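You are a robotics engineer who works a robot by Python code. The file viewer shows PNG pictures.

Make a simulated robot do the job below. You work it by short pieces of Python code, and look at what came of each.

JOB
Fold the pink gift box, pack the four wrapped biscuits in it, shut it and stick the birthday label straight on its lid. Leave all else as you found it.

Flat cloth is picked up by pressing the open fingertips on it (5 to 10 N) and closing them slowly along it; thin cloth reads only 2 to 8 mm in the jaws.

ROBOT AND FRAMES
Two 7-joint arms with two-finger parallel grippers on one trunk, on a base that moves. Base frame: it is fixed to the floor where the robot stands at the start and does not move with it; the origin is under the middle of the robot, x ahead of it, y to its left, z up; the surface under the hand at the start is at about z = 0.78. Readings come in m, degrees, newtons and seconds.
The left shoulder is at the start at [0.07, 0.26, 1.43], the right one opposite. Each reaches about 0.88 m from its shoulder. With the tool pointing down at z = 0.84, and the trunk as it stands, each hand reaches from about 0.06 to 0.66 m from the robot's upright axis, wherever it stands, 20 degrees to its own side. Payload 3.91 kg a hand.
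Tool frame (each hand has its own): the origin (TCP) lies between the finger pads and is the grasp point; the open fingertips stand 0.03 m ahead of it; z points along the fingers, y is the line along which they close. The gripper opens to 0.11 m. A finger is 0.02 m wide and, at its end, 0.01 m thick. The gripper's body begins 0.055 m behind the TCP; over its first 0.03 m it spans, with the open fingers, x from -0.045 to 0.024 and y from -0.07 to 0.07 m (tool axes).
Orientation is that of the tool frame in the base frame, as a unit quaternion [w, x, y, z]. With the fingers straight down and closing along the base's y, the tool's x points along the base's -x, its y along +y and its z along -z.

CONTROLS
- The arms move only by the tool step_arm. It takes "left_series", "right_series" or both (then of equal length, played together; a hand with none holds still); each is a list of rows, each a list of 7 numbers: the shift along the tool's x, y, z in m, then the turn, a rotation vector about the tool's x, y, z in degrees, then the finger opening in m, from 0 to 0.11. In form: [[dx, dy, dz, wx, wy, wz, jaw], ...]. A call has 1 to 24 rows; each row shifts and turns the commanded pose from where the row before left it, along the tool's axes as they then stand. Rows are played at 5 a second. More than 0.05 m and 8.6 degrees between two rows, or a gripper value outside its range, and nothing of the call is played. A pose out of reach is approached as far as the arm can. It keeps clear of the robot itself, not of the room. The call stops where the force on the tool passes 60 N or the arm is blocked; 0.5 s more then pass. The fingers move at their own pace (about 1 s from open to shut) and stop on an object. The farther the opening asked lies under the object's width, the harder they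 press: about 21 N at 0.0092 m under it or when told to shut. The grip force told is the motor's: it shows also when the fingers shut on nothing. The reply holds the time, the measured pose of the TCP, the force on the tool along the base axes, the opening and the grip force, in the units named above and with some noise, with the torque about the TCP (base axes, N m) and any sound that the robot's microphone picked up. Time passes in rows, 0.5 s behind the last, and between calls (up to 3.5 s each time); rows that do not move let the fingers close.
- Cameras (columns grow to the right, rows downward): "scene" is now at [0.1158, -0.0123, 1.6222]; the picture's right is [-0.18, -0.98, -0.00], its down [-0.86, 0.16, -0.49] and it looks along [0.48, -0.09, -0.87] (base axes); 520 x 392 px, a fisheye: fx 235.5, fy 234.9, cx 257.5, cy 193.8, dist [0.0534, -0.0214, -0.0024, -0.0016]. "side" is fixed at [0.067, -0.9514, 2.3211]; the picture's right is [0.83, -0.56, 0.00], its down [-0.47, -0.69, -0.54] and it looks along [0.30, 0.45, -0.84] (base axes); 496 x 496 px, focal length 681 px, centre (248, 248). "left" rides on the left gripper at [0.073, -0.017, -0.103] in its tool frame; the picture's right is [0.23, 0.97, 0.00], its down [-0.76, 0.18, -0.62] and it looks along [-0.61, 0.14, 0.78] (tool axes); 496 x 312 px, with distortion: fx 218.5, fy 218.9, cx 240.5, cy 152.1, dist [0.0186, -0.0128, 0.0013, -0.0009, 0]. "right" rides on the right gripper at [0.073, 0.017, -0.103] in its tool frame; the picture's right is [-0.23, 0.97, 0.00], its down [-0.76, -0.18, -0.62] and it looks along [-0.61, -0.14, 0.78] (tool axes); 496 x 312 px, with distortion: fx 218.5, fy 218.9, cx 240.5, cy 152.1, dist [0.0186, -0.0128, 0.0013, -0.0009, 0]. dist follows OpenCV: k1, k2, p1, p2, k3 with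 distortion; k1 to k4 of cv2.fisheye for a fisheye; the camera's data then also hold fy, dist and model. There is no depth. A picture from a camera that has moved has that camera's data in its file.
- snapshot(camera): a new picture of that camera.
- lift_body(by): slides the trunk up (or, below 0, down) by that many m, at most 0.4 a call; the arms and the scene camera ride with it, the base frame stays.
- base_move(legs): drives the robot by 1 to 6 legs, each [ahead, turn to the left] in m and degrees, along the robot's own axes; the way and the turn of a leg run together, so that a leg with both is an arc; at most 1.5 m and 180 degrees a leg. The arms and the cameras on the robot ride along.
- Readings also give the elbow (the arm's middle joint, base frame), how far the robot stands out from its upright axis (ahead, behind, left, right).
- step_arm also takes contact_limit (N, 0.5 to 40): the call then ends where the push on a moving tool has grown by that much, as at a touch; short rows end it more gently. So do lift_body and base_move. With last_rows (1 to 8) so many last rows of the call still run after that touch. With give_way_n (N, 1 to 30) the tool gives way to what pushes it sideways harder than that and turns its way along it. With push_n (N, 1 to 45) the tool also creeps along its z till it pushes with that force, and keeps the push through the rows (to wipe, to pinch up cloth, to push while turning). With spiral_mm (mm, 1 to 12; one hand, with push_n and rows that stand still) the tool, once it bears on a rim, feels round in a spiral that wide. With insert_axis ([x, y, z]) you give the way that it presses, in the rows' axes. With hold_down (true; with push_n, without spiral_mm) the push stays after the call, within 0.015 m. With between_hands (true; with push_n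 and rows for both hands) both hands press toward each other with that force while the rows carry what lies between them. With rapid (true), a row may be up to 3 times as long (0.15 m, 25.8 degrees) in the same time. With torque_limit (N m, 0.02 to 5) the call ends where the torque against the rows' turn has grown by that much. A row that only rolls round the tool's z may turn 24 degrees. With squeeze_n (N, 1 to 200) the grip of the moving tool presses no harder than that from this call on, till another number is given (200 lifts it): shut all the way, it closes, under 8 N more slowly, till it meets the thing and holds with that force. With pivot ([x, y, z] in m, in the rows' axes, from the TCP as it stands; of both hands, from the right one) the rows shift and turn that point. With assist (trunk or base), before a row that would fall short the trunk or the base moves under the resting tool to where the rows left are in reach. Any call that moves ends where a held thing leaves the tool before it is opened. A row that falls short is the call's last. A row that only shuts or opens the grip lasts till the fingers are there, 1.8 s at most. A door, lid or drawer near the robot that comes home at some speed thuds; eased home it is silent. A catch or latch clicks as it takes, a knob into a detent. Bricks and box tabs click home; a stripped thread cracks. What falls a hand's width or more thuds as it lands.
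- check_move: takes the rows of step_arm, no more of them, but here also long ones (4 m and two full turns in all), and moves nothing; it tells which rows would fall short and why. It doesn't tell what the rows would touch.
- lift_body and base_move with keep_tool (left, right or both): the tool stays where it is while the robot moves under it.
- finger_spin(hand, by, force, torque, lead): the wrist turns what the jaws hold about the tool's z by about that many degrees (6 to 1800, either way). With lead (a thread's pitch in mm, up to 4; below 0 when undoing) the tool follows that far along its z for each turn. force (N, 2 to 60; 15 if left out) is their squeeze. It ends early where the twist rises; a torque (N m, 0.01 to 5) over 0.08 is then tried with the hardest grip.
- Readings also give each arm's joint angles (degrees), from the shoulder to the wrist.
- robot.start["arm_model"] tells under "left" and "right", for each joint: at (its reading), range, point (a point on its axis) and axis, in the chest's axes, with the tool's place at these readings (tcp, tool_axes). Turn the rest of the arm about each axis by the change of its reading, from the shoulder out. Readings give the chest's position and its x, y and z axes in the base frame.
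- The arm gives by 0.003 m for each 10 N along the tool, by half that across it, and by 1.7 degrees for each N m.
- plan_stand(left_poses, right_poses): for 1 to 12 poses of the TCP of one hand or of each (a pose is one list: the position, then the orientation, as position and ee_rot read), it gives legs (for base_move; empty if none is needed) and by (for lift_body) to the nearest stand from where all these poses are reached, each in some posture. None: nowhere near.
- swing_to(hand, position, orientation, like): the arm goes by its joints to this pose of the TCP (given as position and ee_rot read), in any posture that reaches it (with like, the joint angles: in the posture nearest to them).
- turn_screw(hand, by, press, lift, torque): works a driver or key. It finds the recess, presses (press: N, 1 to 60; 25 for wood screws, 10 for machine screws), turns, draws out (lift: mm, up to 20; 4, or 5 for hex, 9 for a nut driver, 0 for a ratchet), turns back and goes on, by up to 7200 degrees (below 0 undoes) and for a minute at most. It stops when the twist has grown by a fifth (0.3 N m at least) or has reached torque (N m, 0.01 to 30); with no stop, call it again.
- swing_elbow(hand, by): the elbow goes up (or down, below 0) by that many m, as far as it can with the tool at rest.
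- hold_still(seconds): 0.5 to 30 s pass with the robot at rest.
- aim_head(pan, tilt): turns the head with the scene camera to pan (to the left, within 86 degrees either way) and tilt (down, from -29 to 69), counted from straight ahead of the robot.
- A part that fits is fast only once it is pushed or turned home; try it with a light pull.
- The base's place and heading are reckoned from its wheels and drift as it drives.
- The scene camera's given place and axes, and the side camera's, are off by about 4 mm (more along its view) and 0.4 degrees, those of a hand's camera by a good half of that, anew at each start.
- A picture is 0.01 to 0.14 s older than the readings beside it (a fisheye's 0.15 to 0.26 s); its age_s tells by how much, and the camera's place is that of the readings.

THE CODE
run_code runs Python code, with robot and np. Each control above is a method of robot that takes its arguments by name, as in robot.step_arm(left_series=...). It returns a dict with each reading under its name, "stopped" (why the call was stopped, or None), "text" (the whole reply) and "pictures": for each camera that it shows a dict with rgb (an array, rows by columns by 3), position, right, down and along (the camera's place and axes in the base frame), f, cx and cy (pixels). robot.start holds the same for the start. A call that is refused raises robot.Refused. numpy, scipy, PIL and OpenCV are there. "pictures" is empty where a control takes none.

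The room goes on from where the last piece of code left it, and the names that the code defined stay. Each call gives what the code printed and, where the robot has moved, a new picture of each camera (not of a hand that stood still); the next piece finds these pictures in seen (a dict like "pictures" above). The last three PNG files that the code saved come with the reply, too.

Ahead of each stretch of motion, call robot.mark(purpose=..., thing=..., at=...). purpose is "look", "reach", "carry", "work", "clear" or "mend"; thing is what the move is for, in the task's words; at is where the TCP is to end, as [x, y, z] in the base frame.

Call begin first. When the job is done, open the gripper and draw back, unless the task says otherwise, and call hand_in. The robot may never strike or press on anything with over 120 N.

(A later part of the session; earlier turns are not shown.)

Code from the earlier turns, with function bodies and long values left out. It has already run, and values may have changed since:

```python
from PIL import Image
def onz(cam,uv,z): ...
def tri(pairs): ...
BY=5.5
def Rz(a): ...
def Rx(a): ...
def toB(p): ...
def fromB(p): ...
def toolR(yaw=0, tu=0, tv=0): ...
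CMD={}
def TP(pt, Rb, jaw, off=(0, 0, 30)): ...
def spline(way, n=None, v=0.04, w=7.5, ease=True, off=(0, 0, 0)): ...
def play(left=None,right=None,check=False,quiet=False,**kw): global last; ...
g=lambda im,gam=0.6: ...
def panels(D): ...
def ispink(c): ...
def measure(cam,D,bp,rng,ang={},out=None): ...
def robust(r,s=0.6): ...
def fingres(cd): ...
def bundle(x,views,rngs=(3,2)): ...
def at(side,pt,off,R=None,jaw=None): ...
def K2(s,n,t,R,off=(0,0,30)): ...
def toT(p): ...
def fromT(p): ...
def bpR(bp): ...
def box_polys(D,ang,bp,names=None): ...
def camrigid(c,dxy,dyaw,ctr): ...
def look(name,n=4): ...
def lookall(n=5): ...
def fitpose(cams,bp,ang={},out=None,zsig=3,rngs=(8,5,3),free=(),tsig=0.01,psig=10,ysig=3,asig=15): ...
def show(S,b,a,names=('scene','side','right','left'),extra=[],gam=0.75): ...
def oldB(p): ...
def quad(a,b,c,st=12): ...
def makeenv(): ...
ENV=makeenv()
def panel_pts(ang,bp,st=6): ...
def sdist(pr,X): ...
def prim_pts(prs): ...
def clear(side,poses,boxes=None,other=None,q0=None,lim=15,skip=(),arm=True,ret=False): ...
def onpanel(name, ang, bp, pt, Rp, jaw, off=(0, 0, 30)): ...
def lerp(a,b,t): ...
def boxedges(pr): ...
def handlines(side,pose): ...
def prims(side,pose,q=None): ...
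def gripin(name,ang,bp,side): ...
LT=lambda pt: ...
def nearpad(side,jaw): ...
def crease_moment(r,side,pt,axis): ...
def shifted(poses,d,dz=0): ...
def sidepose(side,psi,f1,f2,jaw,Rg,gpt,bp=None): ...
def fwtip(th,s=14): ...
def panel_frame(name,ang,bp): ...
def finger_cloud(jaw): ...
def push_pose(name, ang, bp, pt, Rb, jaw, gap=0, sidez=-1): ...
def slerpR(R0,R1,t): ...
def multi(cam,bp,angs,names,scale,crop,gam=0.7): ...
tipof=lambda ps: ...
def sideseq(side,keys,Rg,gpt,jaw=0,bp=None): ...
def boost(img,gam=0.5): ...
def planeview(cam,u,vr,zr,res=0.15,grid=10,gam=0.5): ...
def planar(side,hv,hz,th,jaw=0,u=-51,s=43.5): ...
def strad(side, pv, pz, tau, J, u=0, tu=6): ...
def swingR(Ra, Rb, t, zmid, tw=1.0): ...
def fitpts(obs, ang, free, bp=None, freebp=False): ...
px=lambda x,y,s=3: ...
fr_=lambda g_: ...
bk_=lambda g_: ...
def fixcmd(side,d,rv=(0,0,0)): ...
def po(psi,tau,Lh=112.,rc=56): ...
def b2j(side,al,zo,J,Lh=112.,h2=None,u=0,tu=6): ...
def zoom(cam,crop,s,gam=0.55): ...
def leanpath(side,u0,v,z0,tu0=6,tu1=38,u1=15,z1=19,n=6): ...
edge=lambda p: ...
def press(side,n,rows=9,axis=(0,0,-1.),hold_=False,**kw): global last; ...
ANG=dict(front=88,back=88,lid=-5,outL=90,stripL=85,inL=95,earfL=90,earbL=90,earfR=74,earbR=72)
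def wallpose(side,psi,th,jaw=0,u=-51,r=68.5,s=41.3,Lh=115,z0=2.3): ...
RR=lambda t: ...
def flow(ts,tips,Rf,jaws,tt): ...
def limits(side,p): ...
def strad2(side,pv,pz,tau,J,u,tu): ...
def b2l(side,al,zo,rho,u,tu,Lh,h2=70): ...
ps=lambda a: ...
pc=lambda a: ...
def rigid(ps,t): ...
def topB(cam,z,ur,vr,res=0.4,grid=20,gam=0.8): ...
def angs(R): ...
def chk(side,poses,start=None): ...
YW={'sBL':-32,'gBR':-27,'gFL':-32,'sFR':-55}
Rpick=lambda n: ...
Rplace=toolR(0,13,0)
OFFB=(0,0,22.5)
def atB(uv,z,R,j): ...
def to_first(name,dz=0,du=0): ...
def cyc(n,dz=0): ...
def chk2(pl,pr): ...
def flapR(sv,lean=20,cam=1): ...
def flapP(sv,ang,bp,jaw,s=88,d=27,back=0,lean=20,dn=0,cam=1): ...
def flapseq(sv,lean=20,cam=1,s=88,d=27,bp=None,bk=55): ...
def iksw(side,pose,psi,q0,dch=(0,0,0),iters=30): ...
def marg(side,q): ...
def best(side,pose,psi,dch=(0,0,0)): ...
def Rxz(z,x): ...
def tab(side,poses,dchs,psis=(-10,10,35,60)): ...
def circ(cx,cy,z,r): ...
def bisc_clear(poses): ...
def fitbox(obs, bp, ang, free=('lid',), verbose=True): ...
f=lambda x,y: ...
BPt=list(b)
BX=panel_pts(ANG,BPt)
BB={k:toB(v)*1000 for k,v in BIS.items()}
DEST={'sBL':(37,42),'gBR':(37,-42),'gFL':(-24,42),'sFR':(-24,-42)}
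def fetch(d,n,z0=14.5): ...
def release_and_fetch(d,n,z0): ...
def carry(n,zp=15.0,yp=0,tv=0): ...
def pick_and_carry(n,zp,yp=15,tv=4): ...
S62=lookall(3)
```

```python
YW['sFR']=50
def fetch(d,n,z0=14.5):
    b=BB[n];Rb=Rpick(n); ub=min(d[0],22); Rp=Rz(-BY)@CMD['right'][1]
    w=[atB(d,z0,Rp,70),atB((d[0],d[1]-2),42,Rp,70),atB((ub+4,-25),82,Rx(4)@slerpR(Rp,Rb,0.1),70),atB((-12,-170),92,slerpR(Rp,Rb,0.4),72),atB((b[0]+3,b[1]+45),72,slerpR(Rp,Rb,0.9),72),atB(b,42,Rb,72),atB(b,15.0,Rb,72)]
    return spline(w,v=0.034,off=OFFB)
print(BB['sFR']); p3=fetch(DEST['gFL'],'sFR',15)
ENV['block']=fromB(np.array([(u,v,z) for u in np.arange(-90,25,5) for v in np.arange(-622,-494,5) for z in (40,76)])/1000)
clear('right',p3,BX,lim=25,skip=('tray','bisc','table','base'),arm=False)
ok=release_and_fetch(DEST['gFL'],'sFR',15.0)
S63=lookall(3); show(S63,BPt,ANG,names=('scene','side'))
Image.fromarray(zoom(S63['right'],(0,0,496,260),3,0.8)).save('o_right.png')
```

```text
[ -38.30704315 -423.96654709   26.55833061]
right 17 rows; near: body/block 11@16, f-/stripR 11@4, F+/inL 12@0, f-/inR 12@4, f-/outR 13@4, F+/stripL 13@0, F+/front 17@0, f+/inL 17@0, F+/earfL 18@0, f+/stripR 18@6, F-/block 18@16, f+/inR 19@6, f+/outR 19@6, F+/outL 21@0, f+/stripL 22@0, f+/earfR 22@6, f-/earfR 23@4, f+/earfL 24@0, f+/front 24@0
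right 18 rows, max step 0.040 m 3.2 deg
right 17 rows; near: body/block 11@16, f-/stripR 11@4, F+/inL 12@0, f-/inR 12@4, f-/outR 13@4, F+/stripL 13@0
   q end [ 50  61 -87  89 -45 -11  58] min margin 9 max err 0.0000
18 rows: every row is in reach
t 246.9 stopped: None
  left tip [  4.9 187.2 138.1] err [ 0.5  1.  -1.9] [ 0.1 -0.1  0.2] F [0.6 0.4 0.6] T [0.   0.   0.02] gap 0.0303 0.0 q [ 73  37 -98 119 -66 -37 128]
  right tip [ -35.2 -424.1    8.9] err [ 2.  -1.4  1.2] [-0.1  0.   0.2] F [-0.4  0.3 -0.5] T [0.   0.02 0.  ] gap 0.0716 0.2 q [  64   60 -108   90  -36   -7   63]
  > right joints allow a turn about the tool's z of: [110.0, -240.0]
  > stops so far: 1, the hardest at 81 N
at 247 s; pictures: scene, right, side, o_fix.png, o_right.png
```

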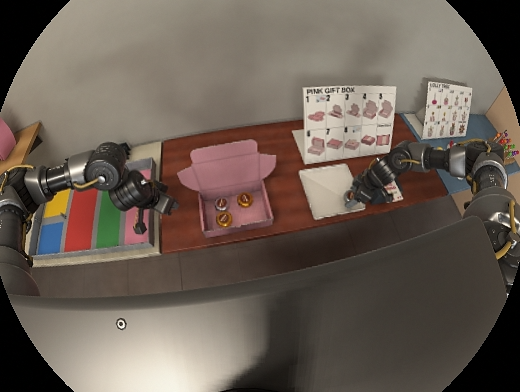

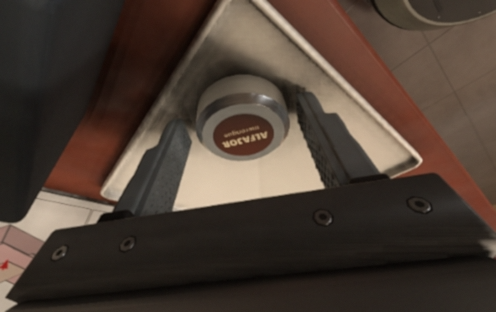

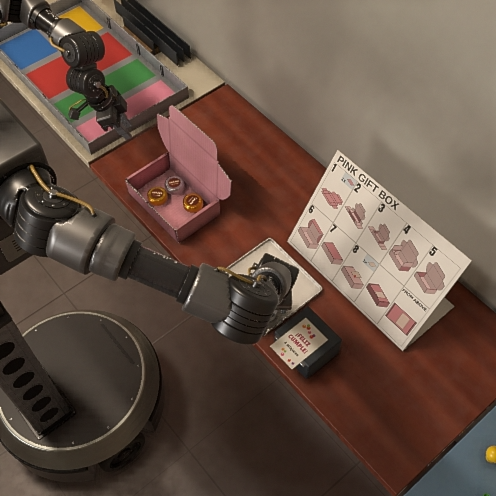

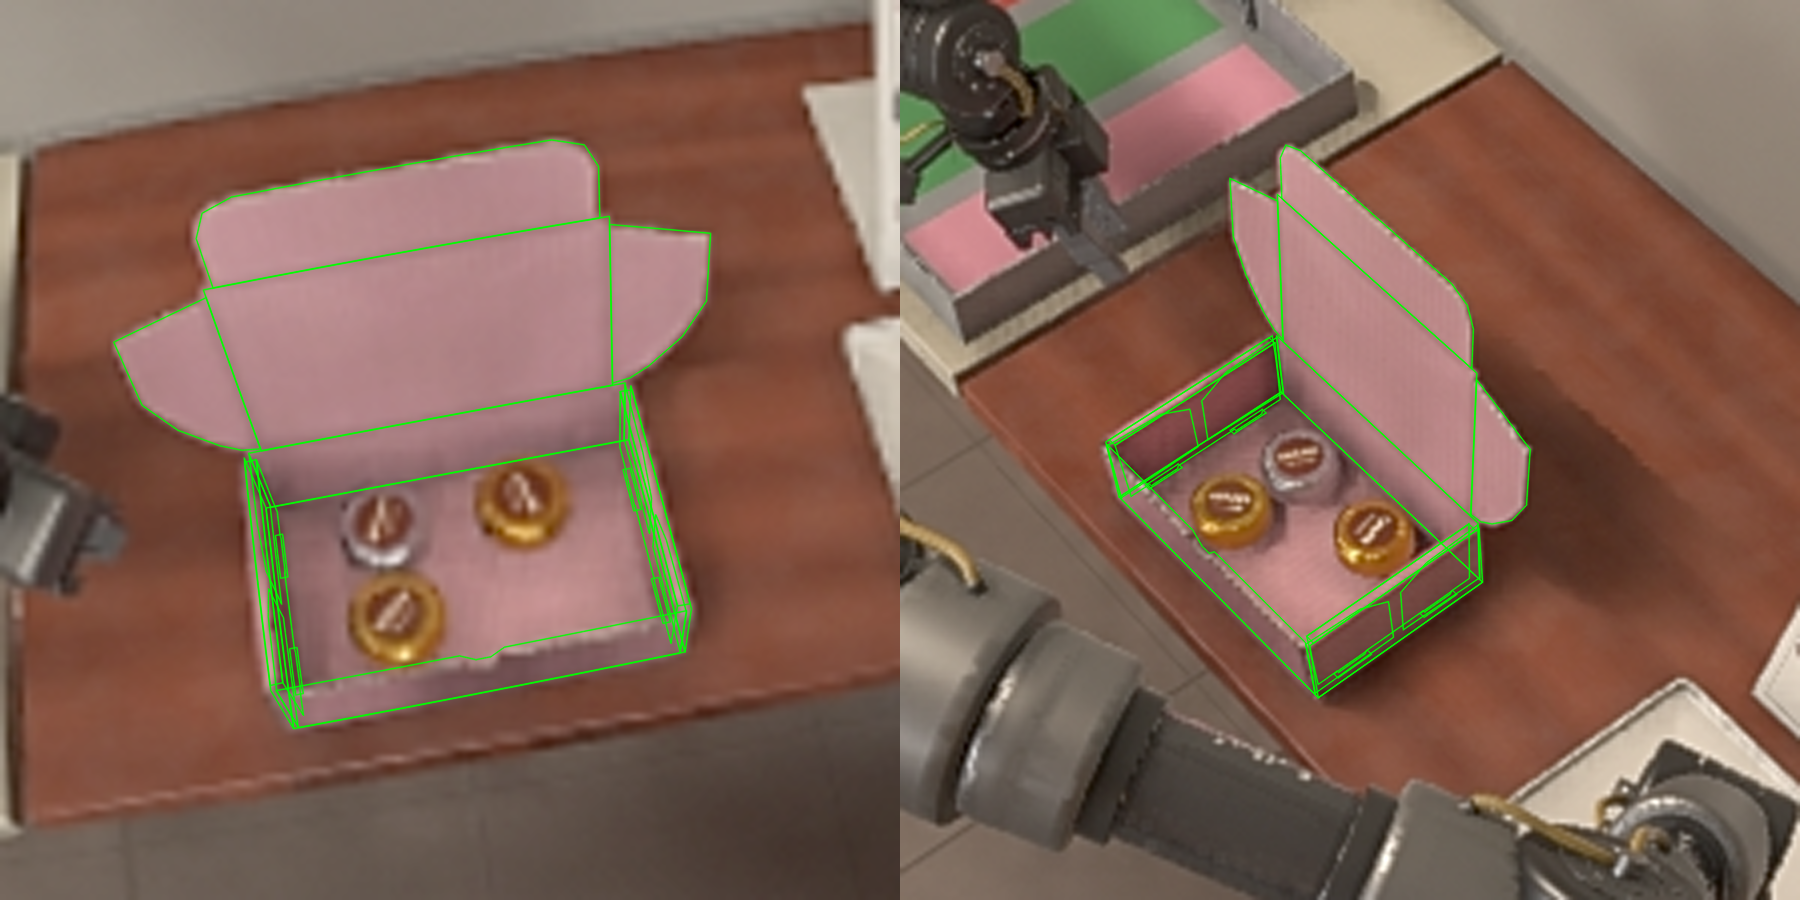

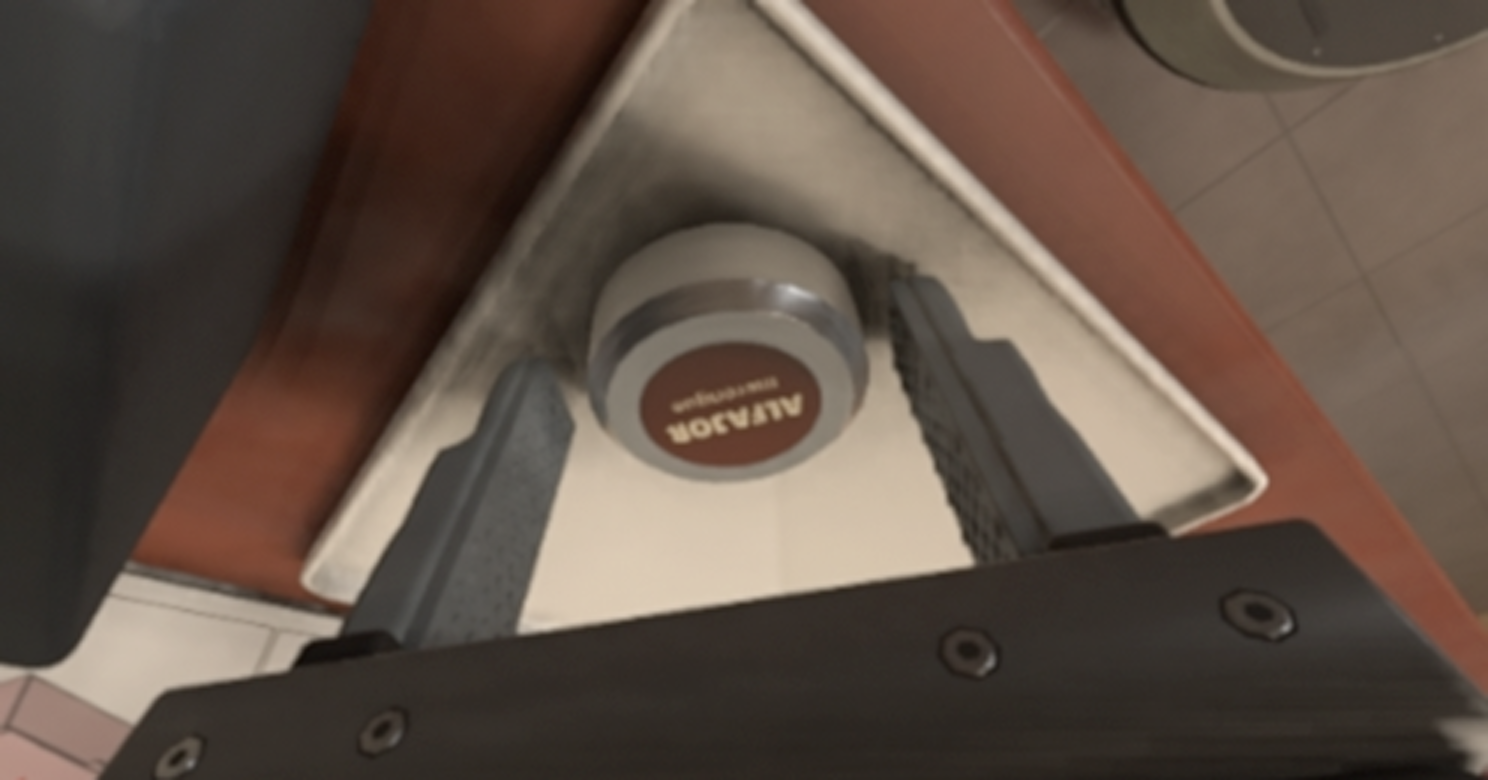

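```python
DEST['sFR']=(-22,-42)
ok=pick_and_carry('sFR',14.8,yp=18,tv=4)
S64=lookall(3); show(S64,BPt,ANG,names=('scene','side','right'))
```

```text
biscuit clearance 15.8
right 16 rows, max step 0.041 m 5.3 deg
right 15 rows; near: f-/stripR 10@11, f-/inR 10@11, F-/inR 14@14, F-/stripR 15@14, F+/front 16@14, f-/outR 17@11
16 rows: every row is in reach
t 248.7 stopped: None
  left tip [  4.8 187.3 138.1] err [ 0.4  1.  -1.9] [ 0.1 -0.1  0.2] F [-0.8  0.3  0.2] T [-0.01  0.03  0.  ] gap 0.0303 0.0 q [ 73  37 -98 119 -66 -37 128]
  right tip [ -35.1 -424.2    9.1] err [ 2.2 -1.5  1.5] [-0.2  0.2  0.4] F [1.2 1.4 0.5] T [ 0.02  0.04 -0.01] gap 0.0534 7.7 q [  64   60 -108   90  -37   -7   64]
  > right joints allow a turn about the tool's z of: [110.0, -240.0]
  > stops so far: 1, the hardest at 81 N
t 252.0 stopped: None
  left tip [  4.8 187.  138.4] err [ 0.5  0.8 -1.6] [ 0.1 -0.1  0.2] F [-0.2  0.2  0. ] T [-0.02  0.01  0.03] gap 0.0303 0.0 q [ 73  37 -98 119 -66 -37 128]
  right tip [-21.4 -42.6   7.6] err [-1.  -0.9  0.1] [-0.5 -0.1  0.1] F [-0.5 -0.9  0.9] T [ 0.01  0.01 -0.01] gap 0.0537 8.4 q [  63   10 -106   90  -61  -38  145]
  > right joints allow a turn about the tool's z of: [50.0, -340.0]
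  > stops so far: 1, the hardest at 81 N
at 252 s; pictures: scene, right, side, o_right.png, o_fix.png
```

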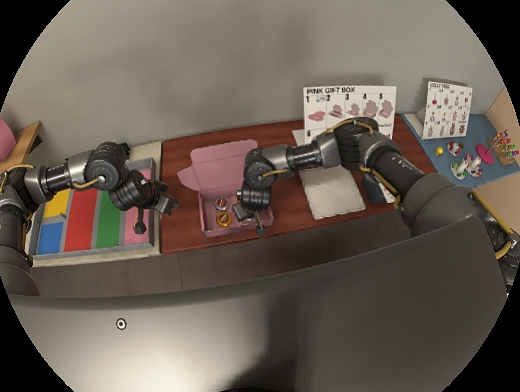

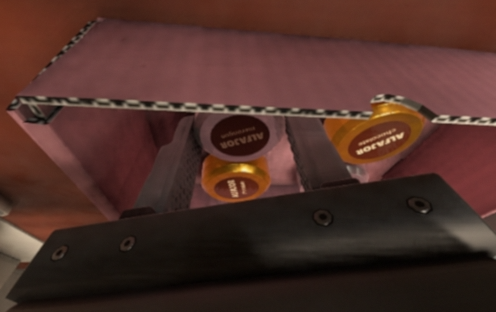

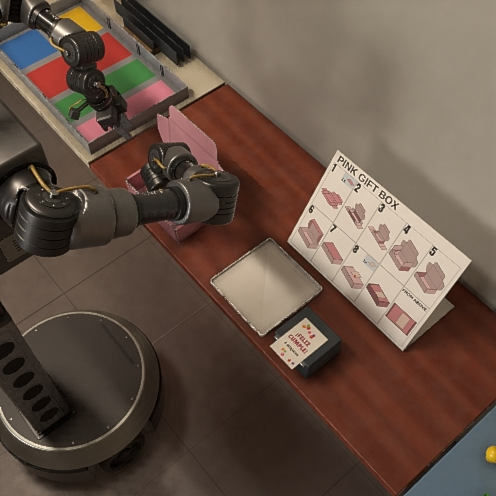

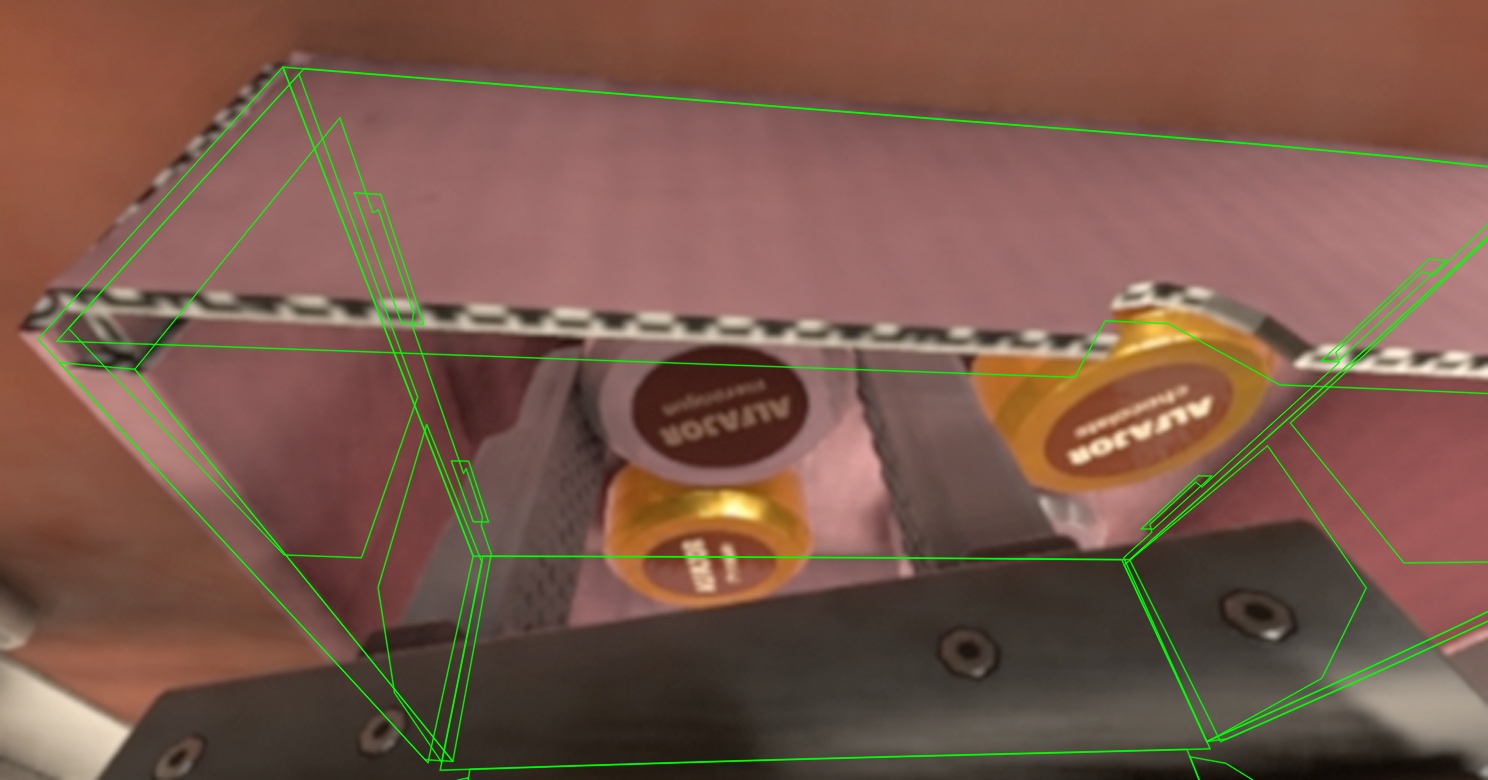

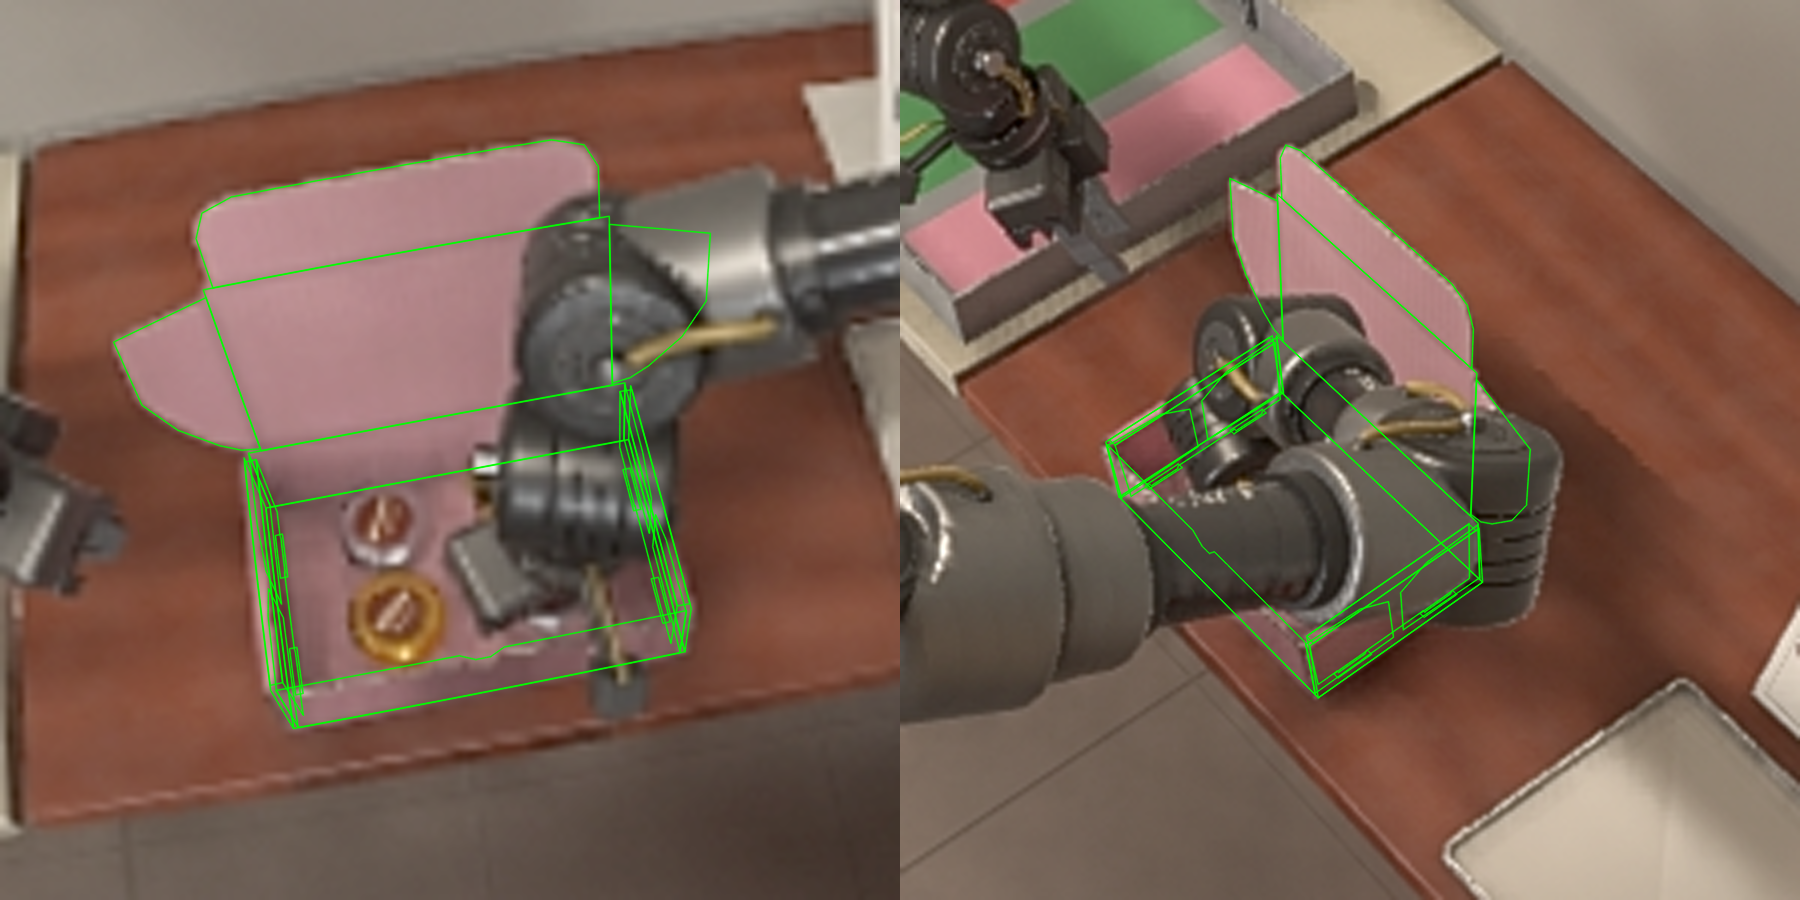

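```python
c1,c2=S62['right'],S64['right']
Image.fromarray(np.concatenate([zoom(c1,(55,75,185,140),10,0.8),zoom(c2,(350,75,480,140),10,0.8)],0)).save('a1.png')
Image.fromarray(np.concatenate([zoom(c1,(400,90,490,160),8,0.8),zoom(c2,(0,70,90,140),8,0.8)],1)).save('a2.png')
```

```text
at 252 s; pictures: a1.png, a2.png
```

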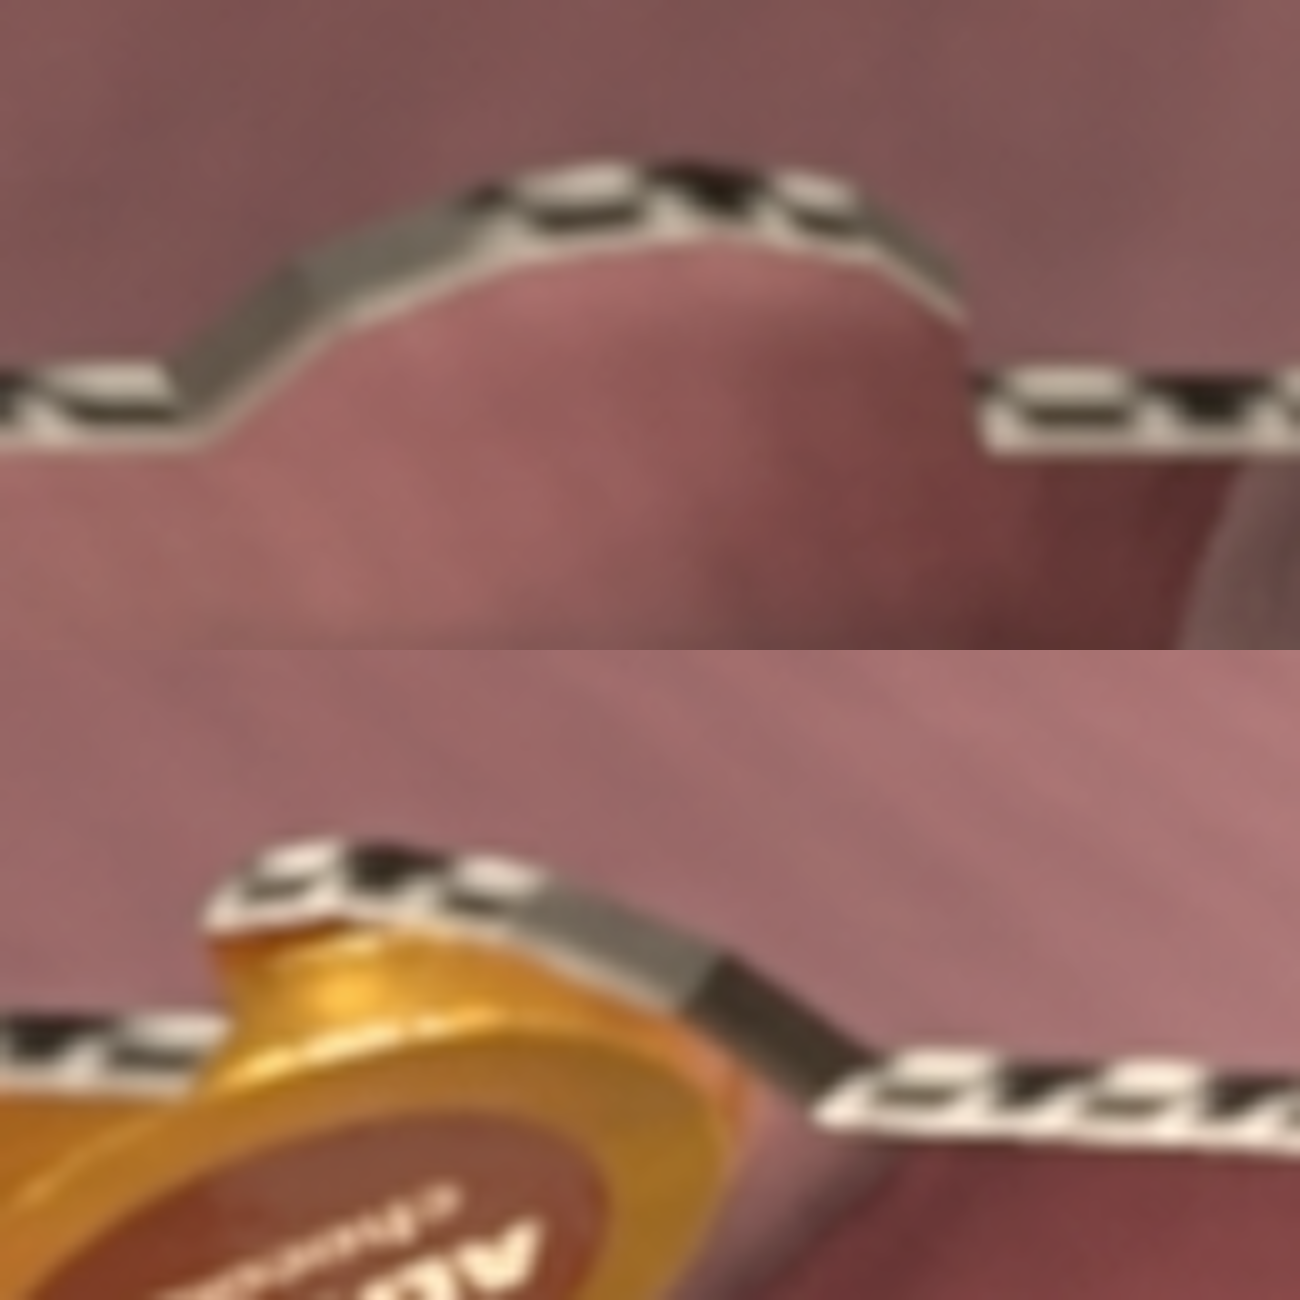

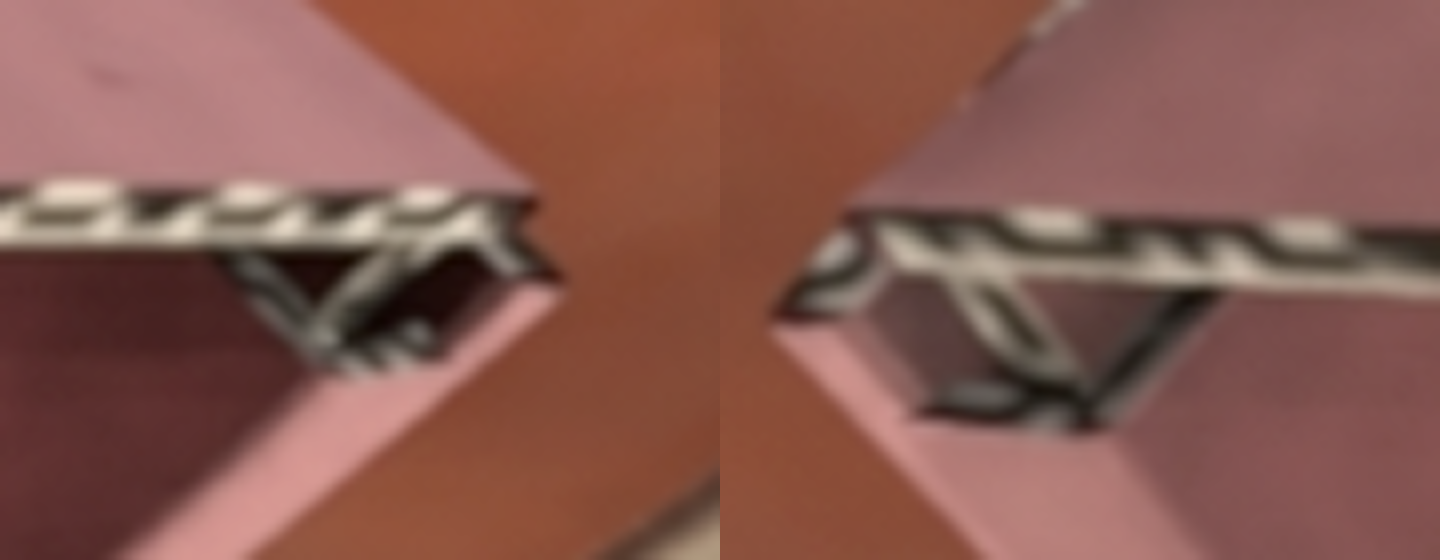

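```python
f1=lambda x,y:px(x,y,10)+[55,75]; f2=lambda x,y:px(x,y-650,10)+[350,75]
for nm,a_,b_ in (('notchR outer',(165,365),(232,1015)),('notchR inner',(205,447),(190,1098)),('notchL outer',(972,370),(885,1050)),('notchL inner',(990,455),(812,1125))):
    x,e=tri([(c1,f1(*a_)),(c2,f2(*b_))]); print(nm,np.round(toB(x)*1000,1),np.round(np.array(e)*1000,1))
for z in (0.843,0.845):
  for nm,c,uv in (('L outer',c1,px(540,190,8)+[400,90]),('L inner',c1,px(480,238,8)+[400,90]),('R outer',c2,px(845-720,210,8)+[0,70]),('R inner',c2,px(895-720,268,8)+[0,70]),('stripL in',c1,px(318,372,8)+[400,90]),('stripR in',c2,px(1105-720,435,8)+[0,70])):
    print(z,nm,np.round(toB(np.ravel(onz(c,uv,z)))*1000,1))
for nm,c,uv in (('bottom L',c1,px(1142,121)),('bottom R',c2,px(298,52))): print(nm,np.round(toB(np.ravel(onz(c,uv,0.7825)))*1000,1))
```

```text
notchR outer [-77.7  -8.8  62.6] [0.1 0.1]
notchR inner [-75.   -8.9  63.2] [0.3 0.3]
notchL outer [-77.8  13.1  63. ] [0.2 0.2]
notchL inner [-74.8  12.9  63.3] [0.1 0.1]
0.843 L outer [-77.4 111.   63. ]
0.843 L inner [-74.8 110.6  63. ]
0.843 R outer [ -77.8 -108.6   63. ]
0.843 R inner [ -75.4 -108.5   63. ]
0.843 stripL in [-66.8 109.9  63. ]
0.843 stripR in [ -67.9 -106.1   63. ]
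0.845 L outer [-79.2 107.8  65. ]
0.845 L inner [-76.7 107.5  65. ]
0.845 R outer [ -79.4 -106.5   65. ]
0.845 R inner [ -77.2 -106.4   65. ]
0.845 stripL in [-69.  106.8  65. ]
0.845 stripR in [ -69.9 -104.1   65. ]
bottom L [-73.1 113.2   2.5]
bottom R [ -74.6 -109.4    2.5]
at 252 s; pictures: none, as the robot has not moved
```

```python
ANG['front']=86.5
def lidpt(beta,s,d,uh=73.0,zh=63.5):
    b=np.radians(beta); return np.array([uh-s*np.sin(b)-d*np.cos(b),zh+s*np.cos(b)-d*np.sin(b)])
def Rfront(tu,camv=-1,yaw=0):
    t=np.radians(tu); return Rz(yaw)@Rxz((np.sin(t),0,-np.cos(t)),(0,camv,0))
def tuckpinch(beta,th,v,camv,jaw=0,dt=27,back=0):
    t=np.radians(th); p=lidpt(beta,138.5+(dt+back)*np.cos(t),(dt+back)*np.sin(t)); return TP((p[0],v,p[1]),Rfront(beta+th,camv),jaw)
def vhold(beta,th,v,camv,a=36,b=37,gap=0):
    t=np.radians(th); A_=lidpt(beta,138.5-a,-1.5-gap); B_=lidpt(beta,138.5+b*np.cos(t)+1.5*np.sin(t),b*np.sin(t)-1.5*np.cos(t))
    y=A_-B_; J=np.linalg.norm(y); tu=np.degrees(np.arctan2(y[1],y[0])); m=(A_+B_)/2
    return TP((m[0],v,m[1]),Rfront(tu,camv),J)
for camv in (-1,1):
    PS=[tuckpinch(45,0,20,camv),tuckpinch(45,50,20,camv),vhold(48,35,30,camv),vhold(55,80,30,camv),vhold(71,104,30,camv),TP((-60,30,62),Rfront(12,camv),70)]
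    print('camv',camv,[(np.round(tipof(p)).tolist(),round(p[2]*1000)) for p in PS])
    tab('right',PS,[(-0.085,0,0.085),(-0.085,0,0.0)],psis=(-10,15,40,70))
print('holder')
tab('left',[TP((10,111,63),toolR(0,25,-25),0),TP((10,111,63),toolR(0,10,-25),0),TP((10,111,63),toolR(-90,25,-25),0)],[(-0.085,0,0.085),(-0.085,0,0.0)],psis=(-10,15,40,70))
```

```text
camv -1 [([-44.0, 20.0, 181.0], 0), ([-52.0, 20.0, 159.0], 0), ([-34.0, 30.0, 148.0], 71), ([-39.0, 30.0, 121.0], 58), ([-43.0, 30.0, 85.0], 47), ([-60.0, 30.0, 62.0], 70)]
 dch (-0.085, 0, 0.085)
  psi -10    8  91  69  -51 -115  |    6  50  68   14  -64  |    0   0   0    0    0* |   27  59  64  -89 -112  |   10  74  50  -55  -95  |   17  64  44  -76  -93 
  psi  15   19  90  79  -64 -100  |   18  35  86  -18  -45* |   50  21 -25  -98  -43* |   31  61 -60  -90   -3  |   18  76  41  -66  -68  |   22  69 -13  -81  -34 
  psi  40   33  89  81  -78  -81  |   26  27  92  -54  -32* |   53  16 -30  -95  -39* |   41  52 -79  -75   24  |   29  79  12  -73  -26  |   33  62 -53  -71   11 
  psi  70   48  93 -59  -85   52  |    0   0   0    0    0* |   55  11 -31  -93  -38* |   51  52 -79  -51   42  |   45  77 -34  -69   31  |   46  58 -63  -53   38 
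 dch (-0.085, 0, 0.0)
  psi -10   15 100  98  -55 -145* |    0  81  56    9  -90  |   49  39  47 -122 -103* |    0   0   0    0    0* |   14  85  78  -63 -122  |   28  63 100  -87 -141*
  psi  15   23 101 -96 -109   33* |   13  75  79   -6  -78  |    0   0   0    0    0* |   34  78  52 -111  -89  |   24  84  79  -78 -102  |   31  65 -96  -96   31*
  psi  40   33 107 -44  -99   12  |   26  68  97  -26  -70* |   59  16 -66 -113   -6* |    0   0   0    0    0* |   31  93 -12  -87  -11  |   39  64 -98  -78   48*
  psi  70   56 106  55 -100  -38  |    0   0   0    0    0* |   62   9 -66 -107   -5* |   58  61 -99  -47   62* |   49  84 -80  -74   66  |   52  69 -87  -53   61*
camv 1 [([-44.0, 20.0, 181.0], 0), ([-52.0, 20.0, 159.0], 0), ([-34.0, 30.0, 148.0], 71), ([-39.0, 30.0, 121.0], 58), ([-43.0, 30.0, 85.0], 47), ([-60.0, 30.0, 62.0], 70)]
 dch (-0.085, 0, 0.085)
  psi -10    8  91  69  -51   64  |    6  50  68   14  115  |    0   0   0    0    0* |   27  60  64  -89   67  |   10  74  50  -55   84  |   17  64  44  -76   86 
  psi  15   19  90  79  -64   79  |   18  35  86  -18  134* |   50  21 -25  -98  136* |   31  61 -60  -90  176* |   18  76  41  -66  111  |   22  69 -13  -81  145 
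  psi  40   33  89  81  -77   98  |   26  27  92  -54  147* |   53  16 -30  -95  140* |   41  52 -79  -75 -155  |   29  79  12  -73  153  |   33  62 -53  -71 -168 
  psi  70   48  93 -59  -85 -127  |    0   0   0    0    0* |   55  11 -31  -93  141* |   51  52 -79  -51 -137  |   45  77 -34  -69 -148  |   46  58 -63  -53 -141 
 dch (-0.085, 0, 0.0)
  psi -10   15 100  98  -55   34* |    0  81  56    9   89  |   49  39  47 -122   76* |    0   0   0    0    0* |   14  85  78  -63   57  |   28  63 100  -87   38*
  psi  15   23 101 -96 -109 -146* |   13  75  79   -6  101  |    0   0   0    0    0* |   34  77  53 -111   90  |   24  84  79  -78   77  |    0   0   0    0    0*
  psi  40   33 107 -44  -99 -167  |   26  68  97  -26  109* |   59  16 -65 -113  173* |    0   0   0    0    0* |   31  93 -12  -87  168  |   39  64 -98  -78 -131*
  psi  70   56 106  55 -100  141  |    0   0   0    0    0* |   62   9 -66 -107  174* |   58  61 -99  -47 -117* |   49  84 -80  -74 -113  |   52  69 -88  -54 -119*
holder
 dch (-0.085, 0, 0.085)
  psi -10   10  77 -32  -59   31  |   21  64 -47  -72   38  |   10  77 -32  -59  -58 
  psi  15   13  76 -37  -50   57  |   24  60 -59  -58   64  |   13  76 -37  -50  -32 
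  psi  40   21  77 -36  -40   80  |   30  60 -60  -42   83  |   21  77 -36  -40   -9 
  psi  70   36  78 -28  -31  105  |   41  63 -52  -23  105  |   36  78 -28  -31   15 
 dch (-0.085, 0, 0.0)
  psi -10   13  90 -56  -72   53  |   29  68 -93  -83   79* |   13  90 -56  -72  -36 
  psi  15   17  89 -61  -61   79  |   30  70 -89  -64   93* |   17  89 -61  -61  -10 
  psi  40   24  90 -55  -49   98  |   34  73 -80  -46  105  |   24  90 -55  -49    8 
  psi  70   40  92 -43  -38  118  |   45  78 -64  -26  120  |   40  92 -43  -38   28
at 252 s; pictures: none, as the robot has not moved
```

```python
d=DEST['sFR']; Rp=Rz(-BY)@CMD['right'][1]; Rpk2=toolR(40,14,10)
p2=[(CMD['right'][0],CMD['right'][1],0.069)]
w=[p2[0],atB((d[0]+2,d[1]-1),44,Rp,69),atB((-14,-66),88,slerpR(Rp,Rpk2,0.25),66),TP((0,-130,118),slerpR(Rp,Rpk2,0.7),45),TP((10,-180,128),Rpk2,30)]
p3=spline(w,v=0.032,off=(0,0,30)); ok=limits('right',p2+p3); clear('right',p3,BX,lim=15,skip=('tray','bisc','table','base'))
r=play(None,p2+p3,check=True)
if ok and 'every row' in r['text']:
    robot.mark(purpose='clear',thing='wrapped biscuit',at=[float(a) for a in p3[-1][0]])
    r=play(None,p2+p3)
    S65=lookall(6); show(S65,BPt,ANG,names=('scene','side','right','left'))
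```

```text
right 9 rows, max step 0.035 m 4.2 deg
right 8 rows; near: F-/inR 8@1, F-/stripR 8@1, f-/stripR 12@2, f-/inR 13@2, F-/earfR 14@0
   q end [ 74  37 -99 112 -62 -29 118] min margin 12 max err 0.0000
9 rows: every row is in reach
t 254.9 stopped: None
  left tip [  4.8 187.5 138. ] err [ 0.4  1.2 -2. ] [ 0.1 -0.1  0.2] F [ 0.   0.2 -0.2] T [-0.02 -0.04 -0.01] gap 0.0303 0.1 q [ 73  37 -98 119 -66 -37 128]
  right tip [   9.8 -180.4  126.7] err [-0.2 -0.3 -1.3] [-0.2 -0.1  0.2] F [ 0.4 -0.5 -0.5] T [ 0.    0.   -0.02] gap 0.0383 0.2 q [  76   37 -102  112  -60  -28  118]
  > right joints allow a turn about the tool's z of: [50.0, -300.0]
  > stops so far: 1, the hardest at 81 N
at 255 s; pictures: scene, right, side, o_right.png, o_left.png, o_fix.png
```

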